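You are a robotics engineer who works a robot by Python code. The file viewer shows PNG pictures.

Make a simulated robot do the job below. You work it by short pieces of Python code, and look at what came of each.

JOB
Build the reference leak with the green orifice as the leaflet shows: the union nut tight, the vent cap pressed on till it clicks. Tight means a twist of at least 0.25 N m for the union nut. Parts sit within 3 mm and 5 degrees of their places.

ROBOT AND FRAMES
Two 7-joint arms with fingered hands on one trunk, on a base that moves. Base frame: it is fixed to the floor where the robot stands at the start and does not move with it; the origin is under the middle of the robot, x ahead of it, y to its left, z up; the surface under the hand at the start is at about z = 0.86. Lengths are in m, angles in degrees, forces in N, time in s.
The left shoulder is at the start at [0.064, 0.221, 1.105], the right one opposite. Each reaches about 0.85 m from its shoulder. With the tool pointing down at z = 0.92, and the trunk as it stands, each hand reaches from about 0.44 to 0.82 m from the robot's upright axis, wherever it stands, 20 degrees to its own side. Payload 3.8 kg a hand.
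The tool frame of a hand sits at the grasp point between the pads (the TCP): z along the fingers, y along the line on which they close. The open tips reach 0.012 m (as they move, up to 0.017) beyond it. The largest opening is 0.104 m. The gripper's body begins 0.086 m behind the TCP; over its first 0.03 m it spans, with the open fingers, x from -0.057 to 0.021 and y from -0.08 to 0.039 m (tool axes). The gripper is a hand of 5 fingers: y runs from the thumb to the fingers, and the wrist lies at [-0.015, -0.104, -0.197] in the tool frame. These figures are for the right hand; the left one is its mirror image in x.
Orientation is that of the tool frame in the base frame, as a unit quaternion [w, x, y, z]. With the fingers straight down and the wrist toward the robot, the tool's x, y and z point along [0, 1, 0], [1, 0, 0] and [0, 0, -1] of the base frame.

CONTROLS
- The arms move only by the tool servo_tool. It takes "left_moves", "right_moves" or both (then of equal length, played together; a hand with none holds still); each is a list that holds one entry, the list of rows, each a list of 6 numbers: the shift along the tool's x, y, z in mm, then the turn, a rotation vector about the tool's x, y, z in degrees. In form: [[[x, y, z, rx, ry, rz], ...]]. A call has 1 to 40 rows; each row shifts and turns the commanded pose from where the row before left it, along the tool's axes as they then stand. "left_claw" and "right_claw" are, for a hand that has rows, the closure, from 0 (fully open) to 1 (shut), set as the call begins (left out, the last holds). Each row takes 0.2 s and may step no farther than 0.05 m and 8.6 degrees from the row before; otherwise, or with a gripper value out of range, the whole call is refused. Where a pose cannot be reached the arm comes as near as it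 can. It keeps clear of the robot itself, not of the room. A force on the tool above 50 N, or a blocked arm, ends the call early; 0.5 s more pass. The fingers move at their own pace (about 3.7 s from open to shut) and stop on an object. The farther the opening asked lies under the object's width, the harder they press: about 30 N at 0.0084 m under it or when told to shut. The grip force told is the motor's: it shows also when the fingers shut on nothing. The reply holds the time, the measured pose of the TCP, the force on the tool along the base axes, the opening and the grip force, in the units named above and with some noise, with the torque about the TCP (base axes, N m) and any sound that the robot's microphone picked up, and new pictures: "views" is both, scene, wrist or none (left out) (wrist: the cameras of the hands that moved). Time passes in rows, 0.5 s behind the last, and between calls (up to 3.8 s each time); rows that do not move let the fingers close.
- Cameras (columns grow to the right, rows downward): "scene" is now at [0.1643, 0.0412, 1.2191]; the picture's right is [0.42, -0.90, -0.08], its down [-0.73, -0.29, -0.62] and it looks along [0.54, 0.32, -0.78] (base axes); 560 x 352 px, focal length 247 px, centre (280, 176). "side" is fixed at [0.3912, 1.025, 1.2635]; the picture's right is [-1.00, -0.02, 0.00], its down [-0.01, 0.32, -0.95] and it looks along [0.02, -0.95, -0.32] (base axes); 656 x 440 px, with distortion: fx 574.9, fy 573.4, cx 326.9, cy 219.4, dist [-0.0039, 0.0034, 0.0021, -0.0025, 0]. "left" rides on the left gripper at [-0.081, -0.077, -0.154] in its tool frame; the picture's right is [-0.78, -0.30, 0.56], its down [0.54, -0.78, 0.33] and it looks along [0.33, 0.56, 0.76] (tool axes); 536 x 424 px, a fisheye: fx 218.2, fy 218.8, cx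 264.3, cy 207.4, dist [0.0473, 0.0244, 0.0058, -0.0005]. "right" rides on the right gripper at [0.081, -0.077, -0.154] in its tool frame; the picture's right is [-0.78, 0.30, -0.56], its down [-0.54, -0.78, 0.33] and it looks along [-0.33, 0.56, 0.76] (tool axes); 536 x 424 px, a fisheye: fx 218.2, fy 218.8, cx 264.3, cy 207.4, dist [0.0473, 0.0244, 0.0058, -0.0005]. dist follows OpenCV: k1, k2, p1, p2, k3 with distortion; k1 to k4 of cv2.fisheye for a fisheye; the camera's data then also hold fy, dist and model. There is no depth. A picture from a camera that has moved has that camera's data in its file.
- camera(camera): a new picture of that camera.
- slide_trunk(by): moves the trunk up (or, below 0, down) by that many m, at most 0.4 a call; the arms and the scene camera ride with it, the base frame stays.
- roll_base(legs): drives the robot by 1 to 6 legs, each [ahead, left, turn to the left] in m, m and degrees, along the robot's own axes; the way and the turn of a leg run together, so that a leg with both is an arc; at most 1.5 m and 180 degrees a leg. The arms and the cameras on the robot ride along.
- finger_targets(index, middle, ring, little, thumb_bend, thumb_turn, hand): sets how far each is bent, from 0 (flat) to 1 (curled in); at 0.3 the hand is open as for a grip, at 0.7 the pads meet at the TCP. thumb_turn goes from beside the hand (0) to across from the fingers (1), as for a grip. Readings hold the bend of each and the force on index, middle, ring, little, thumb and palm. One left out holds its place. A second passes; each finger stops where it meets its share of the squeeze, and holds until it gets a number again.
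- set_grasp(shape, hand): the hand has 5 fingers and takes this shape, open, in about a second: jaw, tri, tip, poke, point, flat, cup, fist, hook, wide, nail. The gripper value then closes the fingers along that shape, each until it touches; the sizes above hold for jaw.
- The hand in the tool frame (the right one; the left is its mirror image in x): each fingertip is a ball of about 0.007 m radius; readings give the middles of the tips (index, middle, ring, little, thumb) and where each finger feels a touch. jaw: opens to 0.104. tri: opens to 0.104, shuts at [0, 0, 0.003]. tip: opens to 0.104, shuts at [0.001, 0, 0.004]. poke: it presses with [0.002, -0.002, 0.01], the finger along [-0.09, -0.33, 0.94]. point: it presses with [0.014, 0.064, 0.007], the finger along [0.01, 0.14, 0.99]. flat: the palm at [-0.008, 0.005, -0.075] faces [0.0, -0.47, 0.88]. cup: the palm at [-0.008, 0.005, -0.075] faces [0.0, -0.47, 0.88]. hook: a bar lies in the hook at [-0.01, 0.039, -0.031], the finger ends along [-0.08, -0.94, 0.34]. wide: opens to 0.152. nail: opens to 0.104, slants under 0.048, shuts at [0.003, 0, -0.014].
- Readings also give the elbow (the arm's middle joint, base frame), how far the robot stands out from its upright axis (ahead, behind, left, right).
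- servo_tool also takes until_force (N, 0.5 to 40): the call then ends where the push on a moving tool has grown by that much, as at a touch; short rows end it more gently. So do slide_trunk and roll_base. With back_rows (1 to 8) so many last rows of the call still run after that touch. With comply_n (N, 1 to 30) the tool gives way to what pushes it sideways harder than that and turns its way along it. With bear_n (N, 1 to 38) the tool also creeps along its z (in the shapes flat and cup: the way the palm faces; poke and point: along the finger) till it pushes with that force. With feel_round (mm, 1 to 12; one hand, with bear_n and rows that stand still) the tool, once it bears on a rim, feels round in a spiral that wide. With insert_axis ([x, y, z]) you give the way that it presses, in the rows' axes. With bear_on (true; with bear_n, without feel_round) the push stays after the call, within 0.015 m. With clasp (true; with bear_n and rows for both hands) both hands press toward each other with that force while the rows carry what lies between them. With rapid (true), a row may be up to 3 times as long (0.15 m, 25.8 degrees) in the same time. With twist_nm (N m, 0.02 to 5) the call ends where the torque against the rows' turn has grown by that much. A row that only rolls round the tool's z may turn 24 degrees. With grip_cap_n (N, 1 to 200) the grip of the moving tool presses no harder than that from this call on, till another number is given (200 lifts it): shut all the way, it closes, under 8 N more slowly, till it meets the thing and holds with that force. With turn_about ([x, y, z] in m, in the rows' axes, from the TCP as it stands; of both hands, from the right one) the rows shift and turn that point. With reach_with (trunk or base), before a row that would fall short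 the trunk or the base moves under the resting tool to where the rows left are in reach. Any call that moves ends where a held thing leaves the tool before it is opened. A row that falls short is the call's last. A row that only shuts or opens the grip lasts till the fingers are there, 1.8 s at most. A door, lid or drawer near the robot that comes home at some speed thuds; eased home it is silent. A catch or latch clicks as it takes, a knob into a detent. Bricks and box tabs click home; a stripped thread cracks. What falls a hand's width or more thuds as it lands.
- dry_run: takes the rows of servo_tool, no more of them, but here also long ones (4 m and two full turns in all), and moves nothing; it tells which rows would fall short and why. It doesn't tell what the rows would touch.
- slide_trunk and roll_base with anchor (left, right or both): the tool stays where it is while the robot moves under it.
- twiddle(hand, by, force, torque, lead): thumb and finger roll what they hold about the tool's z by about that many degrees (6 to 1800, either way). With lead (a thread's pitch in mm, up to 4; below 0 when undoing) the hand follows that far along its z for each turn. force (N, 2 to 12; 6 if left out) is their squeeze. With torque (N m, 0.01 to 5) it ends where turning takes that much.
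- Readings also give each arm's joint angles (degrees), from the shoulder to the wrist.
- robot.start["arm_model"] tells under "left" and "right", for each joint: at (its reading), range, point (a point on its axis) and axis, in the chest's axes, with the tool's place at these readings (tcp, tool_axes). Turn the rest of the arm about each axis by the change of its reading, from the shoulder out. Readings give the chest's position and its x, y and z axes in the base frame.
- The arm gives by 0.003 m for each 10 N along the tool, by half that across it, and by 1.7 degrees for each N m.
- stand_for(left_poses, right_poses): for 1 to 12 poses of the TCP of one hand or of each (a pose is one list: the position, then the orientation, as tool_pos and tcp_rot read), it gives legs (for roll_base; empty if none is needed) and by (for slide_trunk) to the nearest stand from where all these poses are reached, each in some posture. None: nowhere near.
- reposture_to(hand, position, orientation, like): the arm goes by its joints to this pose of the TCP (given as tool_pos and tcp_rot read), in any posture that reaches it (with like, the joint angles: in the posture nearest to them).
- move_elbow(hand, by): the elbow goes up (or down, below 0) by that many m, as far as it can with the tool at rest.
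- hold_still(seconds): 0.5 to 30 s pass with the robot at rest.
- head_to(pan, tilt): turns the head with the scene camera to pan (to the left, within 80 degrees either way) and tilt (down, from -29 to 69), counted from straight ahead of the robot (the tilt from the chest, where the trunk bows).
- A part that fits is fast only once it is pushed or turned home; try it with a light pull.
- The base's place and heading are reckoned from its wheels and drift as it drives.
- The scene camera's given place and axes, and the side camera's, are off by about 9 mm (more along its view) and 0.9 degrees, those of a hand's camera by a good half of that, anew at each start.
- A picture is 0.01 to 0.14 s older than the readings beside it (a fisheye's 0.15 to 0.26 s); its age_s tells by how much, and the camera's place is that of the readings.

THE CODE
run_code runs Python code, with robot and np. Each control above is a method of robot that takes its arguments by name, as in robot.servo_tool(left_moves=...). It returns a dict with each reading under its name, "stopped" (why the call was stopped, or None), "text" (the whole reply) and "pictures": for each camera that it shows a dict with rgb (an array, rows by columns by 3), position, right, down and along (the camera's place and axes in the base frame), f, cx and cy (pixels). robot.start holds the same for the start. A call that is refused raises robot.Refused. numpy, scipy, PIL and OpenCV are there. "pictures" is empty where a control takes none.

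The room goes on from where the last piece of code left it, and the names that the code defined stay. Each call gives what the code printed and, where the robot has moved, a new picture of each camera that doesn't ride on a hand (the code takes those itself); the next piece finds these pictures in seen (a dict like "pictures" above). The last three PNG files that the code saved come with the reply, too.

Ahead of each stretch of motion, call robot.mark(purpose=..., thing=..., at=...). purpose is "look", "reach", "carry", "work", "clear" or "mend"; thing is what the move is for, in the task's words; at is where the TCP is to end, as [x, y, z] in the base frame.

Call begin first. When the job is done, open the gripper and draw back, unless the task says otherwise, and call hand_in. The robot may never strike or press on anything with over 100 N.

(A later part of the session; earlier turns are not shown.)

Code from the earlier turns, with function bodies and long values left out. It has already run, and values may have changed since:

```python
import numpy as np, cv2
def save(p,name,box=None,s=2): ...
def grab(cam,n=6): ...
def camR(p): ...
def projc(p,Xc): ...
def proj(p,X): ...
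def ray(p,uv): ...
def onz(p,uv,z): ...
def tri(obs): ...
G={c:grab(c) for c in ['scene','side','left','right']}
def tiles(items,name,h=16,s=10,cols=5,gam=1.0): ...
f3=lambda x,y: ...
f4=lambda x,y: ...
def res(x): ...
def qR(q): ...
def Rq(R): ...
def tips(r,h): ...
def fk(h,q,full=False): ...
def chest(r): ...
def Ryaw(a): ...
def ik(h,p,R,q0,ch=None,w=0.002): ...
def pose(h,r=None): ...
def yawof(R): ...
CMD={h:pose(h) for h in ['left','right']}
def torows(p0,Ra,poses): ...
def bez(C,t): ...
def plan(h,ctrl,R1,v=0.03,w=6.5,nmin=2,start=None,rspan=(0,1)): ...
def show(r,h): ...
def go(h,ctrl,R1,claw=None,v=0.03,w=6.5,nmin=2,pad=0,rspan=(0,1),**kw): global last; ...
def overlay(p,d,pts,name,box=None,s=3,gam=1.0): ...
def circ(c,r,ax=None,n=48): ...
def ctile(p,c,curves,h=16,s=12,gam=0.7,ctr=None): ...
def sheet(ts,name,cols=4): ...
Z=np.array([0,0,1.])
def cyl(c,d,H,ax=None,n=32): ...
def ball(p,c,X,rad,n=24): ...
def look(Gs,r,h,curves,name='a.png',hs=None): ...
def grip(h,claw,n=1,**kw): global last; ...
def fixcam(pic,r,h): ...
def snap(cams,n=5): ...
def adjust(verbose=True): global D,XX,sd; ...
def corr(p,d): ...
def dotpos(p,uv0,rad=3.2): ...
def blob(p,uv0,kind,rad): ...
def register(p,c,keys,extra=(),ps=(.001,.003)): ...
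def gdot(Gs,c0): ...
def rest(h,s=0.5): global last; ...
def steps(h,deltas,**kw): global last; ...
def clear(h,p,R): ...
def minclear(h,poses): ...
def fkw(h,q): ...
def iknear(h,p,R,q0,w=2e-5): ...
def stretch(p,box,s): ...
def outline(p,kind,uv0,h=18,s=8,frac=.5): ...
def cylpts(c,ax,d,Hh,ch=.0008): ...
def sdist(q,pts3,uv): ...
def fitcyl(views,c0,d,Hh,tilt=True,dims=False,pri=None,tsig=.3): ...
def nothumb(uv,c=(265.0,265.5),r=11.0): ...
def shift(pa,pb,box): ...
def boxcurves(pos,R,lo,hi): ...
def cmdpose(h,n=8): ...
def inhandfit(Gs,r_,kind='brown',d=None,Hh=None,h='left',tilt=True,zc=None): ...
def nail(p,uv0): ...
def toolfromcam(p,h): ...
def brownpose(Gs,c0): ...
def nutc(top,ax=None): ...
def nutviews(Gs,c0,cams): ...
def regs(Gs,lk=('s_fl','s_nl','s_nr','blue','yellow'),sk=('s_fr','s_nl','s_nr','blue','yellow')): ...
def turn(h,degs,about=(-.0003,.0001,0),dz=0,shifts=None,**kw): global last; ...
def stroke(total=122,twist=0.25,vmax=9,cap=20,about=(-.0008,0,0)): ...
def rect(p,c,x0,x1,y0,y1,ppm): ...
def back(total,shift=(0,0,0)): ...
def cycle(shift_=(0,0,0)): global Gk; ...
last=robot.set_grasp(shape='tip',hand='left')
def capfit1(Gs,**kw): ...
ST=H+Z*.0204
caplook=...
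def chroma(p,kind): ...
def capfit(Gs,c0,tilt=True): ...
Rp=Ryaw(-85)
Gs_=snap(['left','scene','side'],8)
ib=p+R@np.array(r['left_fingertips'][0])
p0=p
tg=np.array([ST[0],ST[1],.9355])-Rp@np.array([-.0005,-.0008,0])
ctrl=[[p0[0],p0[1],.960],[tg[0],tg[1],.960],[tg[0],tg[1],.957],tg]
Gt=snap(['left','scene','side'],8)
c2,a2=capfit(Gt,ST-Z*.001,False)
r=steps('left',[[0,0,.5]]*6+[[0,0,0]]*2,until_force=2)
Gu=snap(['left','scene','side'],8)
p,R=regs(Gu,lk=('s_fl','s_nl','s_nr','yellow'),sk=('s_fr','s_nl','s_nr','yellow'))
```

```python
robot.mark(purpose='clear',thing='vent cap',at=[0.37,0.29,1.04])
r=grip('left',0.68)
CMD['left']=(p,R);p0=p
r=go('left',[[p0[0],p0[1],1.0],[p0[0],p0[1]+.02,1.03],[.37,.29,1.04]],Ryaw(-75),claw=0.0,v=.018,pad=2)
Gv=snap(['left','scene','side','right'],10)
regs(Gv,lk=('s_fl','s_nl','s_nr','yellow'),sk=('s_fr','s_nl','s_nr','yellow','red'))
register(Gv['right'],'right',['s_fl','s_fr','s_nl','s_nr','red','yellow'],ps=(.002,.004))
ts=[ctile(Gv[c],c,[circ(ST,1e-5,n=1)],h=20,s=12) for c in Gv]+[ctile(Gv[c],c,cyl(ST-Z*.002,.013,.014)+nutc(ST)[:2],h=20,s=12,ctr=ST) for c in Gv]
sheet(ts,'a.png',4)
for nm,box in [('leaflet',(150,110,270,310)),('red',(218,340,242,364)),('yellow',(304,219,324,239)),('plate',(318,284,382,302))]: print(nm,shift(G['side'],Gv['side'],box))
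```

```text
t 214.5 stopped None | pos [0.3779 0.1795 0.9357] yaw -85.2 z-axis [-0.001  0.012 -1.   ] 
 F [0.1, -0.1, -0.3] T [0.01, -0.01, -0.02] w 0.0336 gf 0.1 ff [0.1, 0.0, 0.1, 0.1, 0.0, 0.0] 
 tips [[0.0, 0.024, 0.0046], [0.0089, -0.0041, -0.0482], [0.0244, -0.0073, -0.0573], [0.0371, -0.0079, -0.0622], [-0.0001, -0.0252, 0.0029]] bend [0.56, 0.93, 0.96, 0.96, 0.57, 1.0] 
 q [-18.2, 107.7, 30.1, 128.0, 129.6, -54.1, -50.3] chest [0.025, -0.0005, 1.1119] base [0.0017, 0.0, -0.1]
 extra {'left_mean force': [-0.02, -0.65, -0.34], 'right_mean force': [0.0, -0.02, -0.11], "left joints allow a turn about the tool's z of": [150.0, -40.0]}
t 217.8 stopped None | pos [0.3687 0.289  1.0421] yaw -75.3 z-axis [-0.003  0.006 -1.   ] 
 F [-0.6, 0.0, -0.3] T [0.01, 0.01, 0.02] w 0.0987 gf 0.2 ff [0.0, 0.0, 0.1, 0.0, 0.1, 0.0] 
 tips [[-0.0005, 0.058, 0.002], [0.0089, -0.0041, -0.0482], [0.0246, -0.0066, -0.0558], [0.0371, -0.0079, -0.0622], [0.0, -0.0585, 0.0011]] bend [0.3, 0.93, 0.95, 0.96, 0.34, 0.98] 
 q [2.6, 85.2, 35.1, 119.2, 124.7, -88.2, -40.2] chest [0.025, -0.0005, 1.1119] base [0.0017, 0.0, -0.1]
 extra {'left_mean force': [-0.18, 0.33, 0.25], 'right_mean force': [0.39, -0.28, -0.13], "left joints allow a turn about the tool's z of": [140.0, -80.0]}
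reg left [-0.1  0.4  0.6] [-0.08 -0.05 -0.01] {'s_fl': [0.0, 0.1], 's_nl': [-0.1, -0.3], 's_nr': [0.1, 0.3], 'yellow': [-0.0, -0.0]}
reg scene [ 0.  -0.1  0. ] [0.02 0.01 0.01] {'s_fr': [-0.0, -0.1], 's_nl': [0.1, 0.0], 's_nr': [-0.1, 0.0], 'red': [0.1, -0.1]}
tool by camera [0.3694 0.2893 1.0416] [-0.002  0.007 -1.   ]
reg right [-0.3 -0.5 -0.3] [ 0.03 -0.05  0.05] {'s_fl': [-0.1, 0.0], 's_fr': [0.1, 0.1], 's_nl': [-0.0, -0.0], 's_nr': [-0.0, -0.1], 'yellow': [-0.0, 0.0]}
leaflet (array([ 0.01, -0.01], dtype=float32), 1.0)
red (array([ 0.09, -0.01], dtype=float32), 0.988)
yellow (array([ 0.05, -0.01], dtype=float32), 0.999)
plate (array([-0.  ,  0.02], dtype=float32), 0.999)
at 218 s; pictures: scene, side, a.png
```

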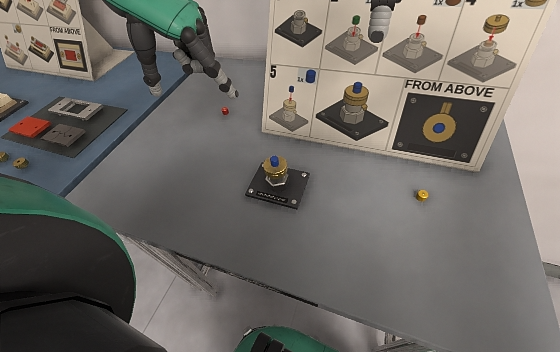

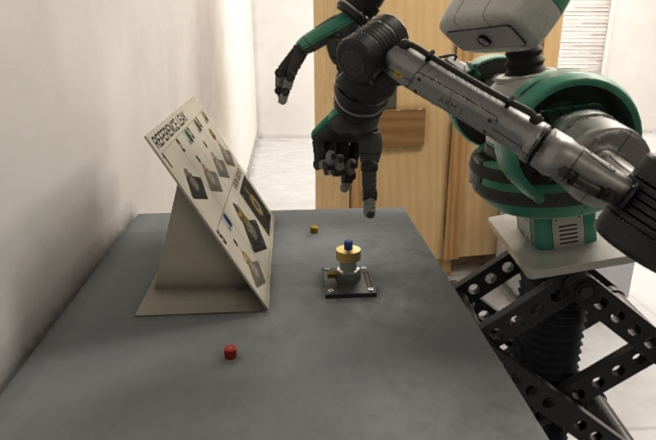

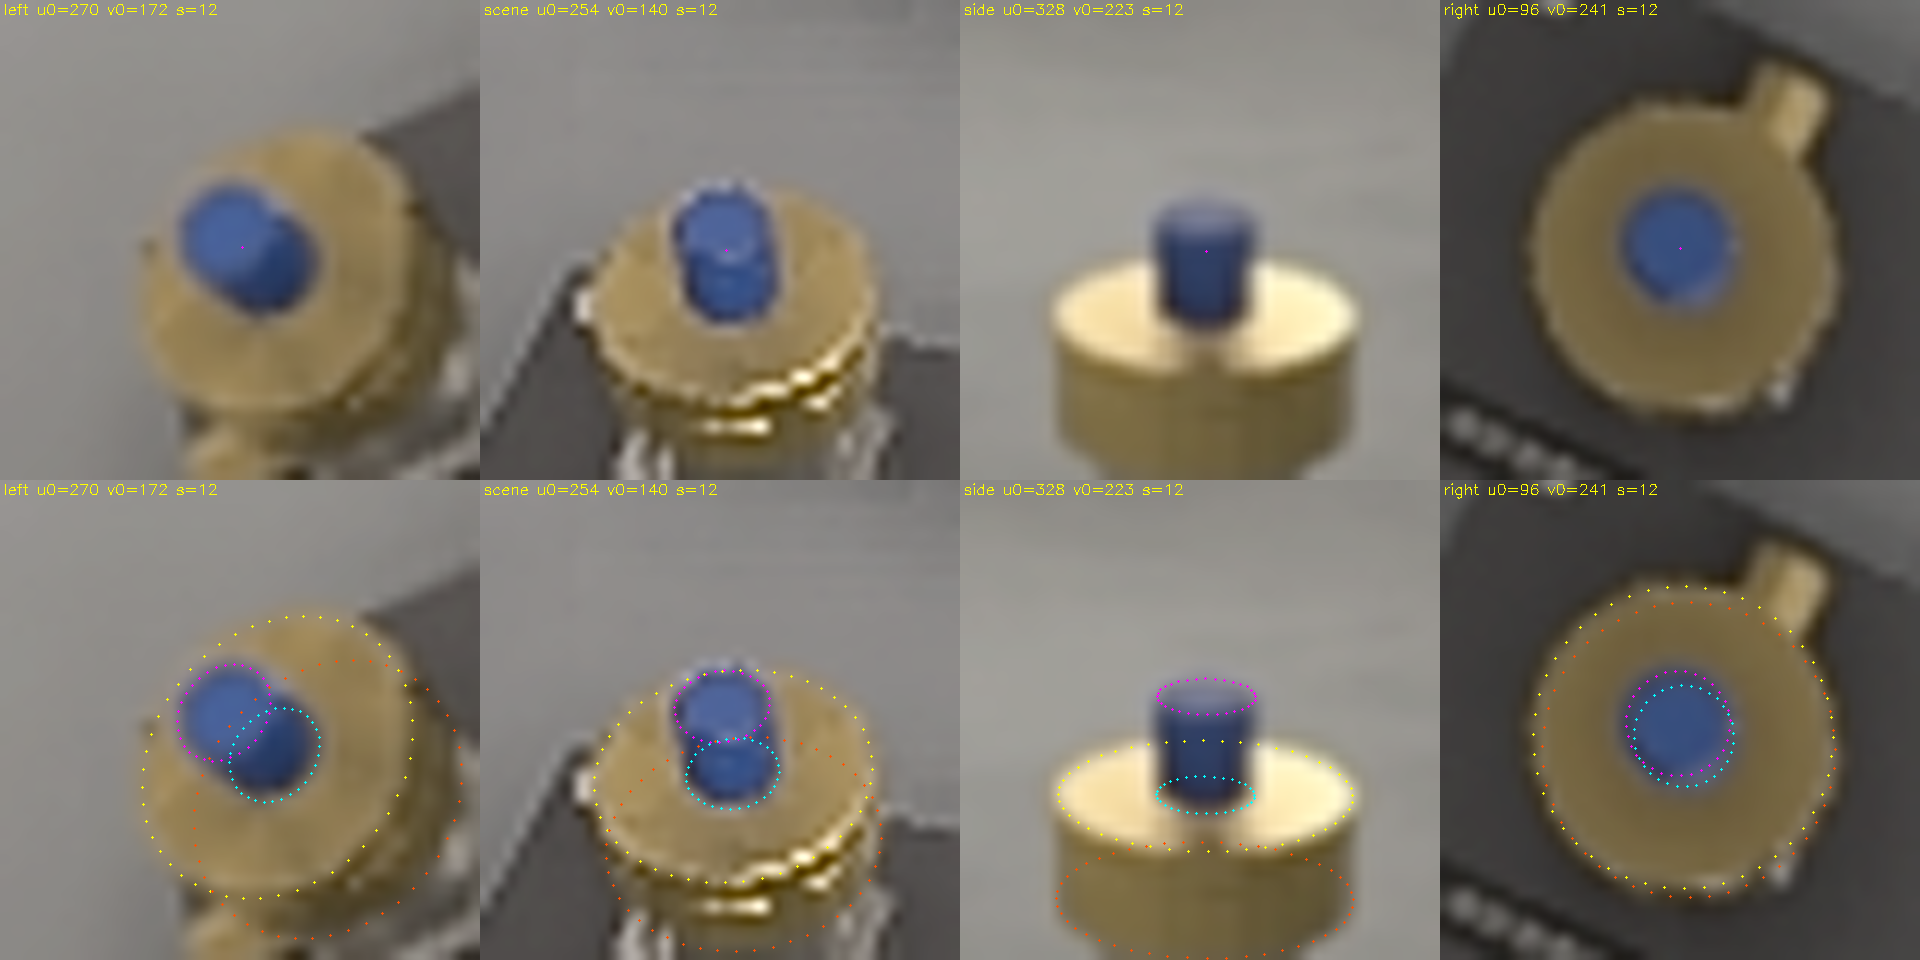

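Request:
hand_in()

```text
Handed in.
```

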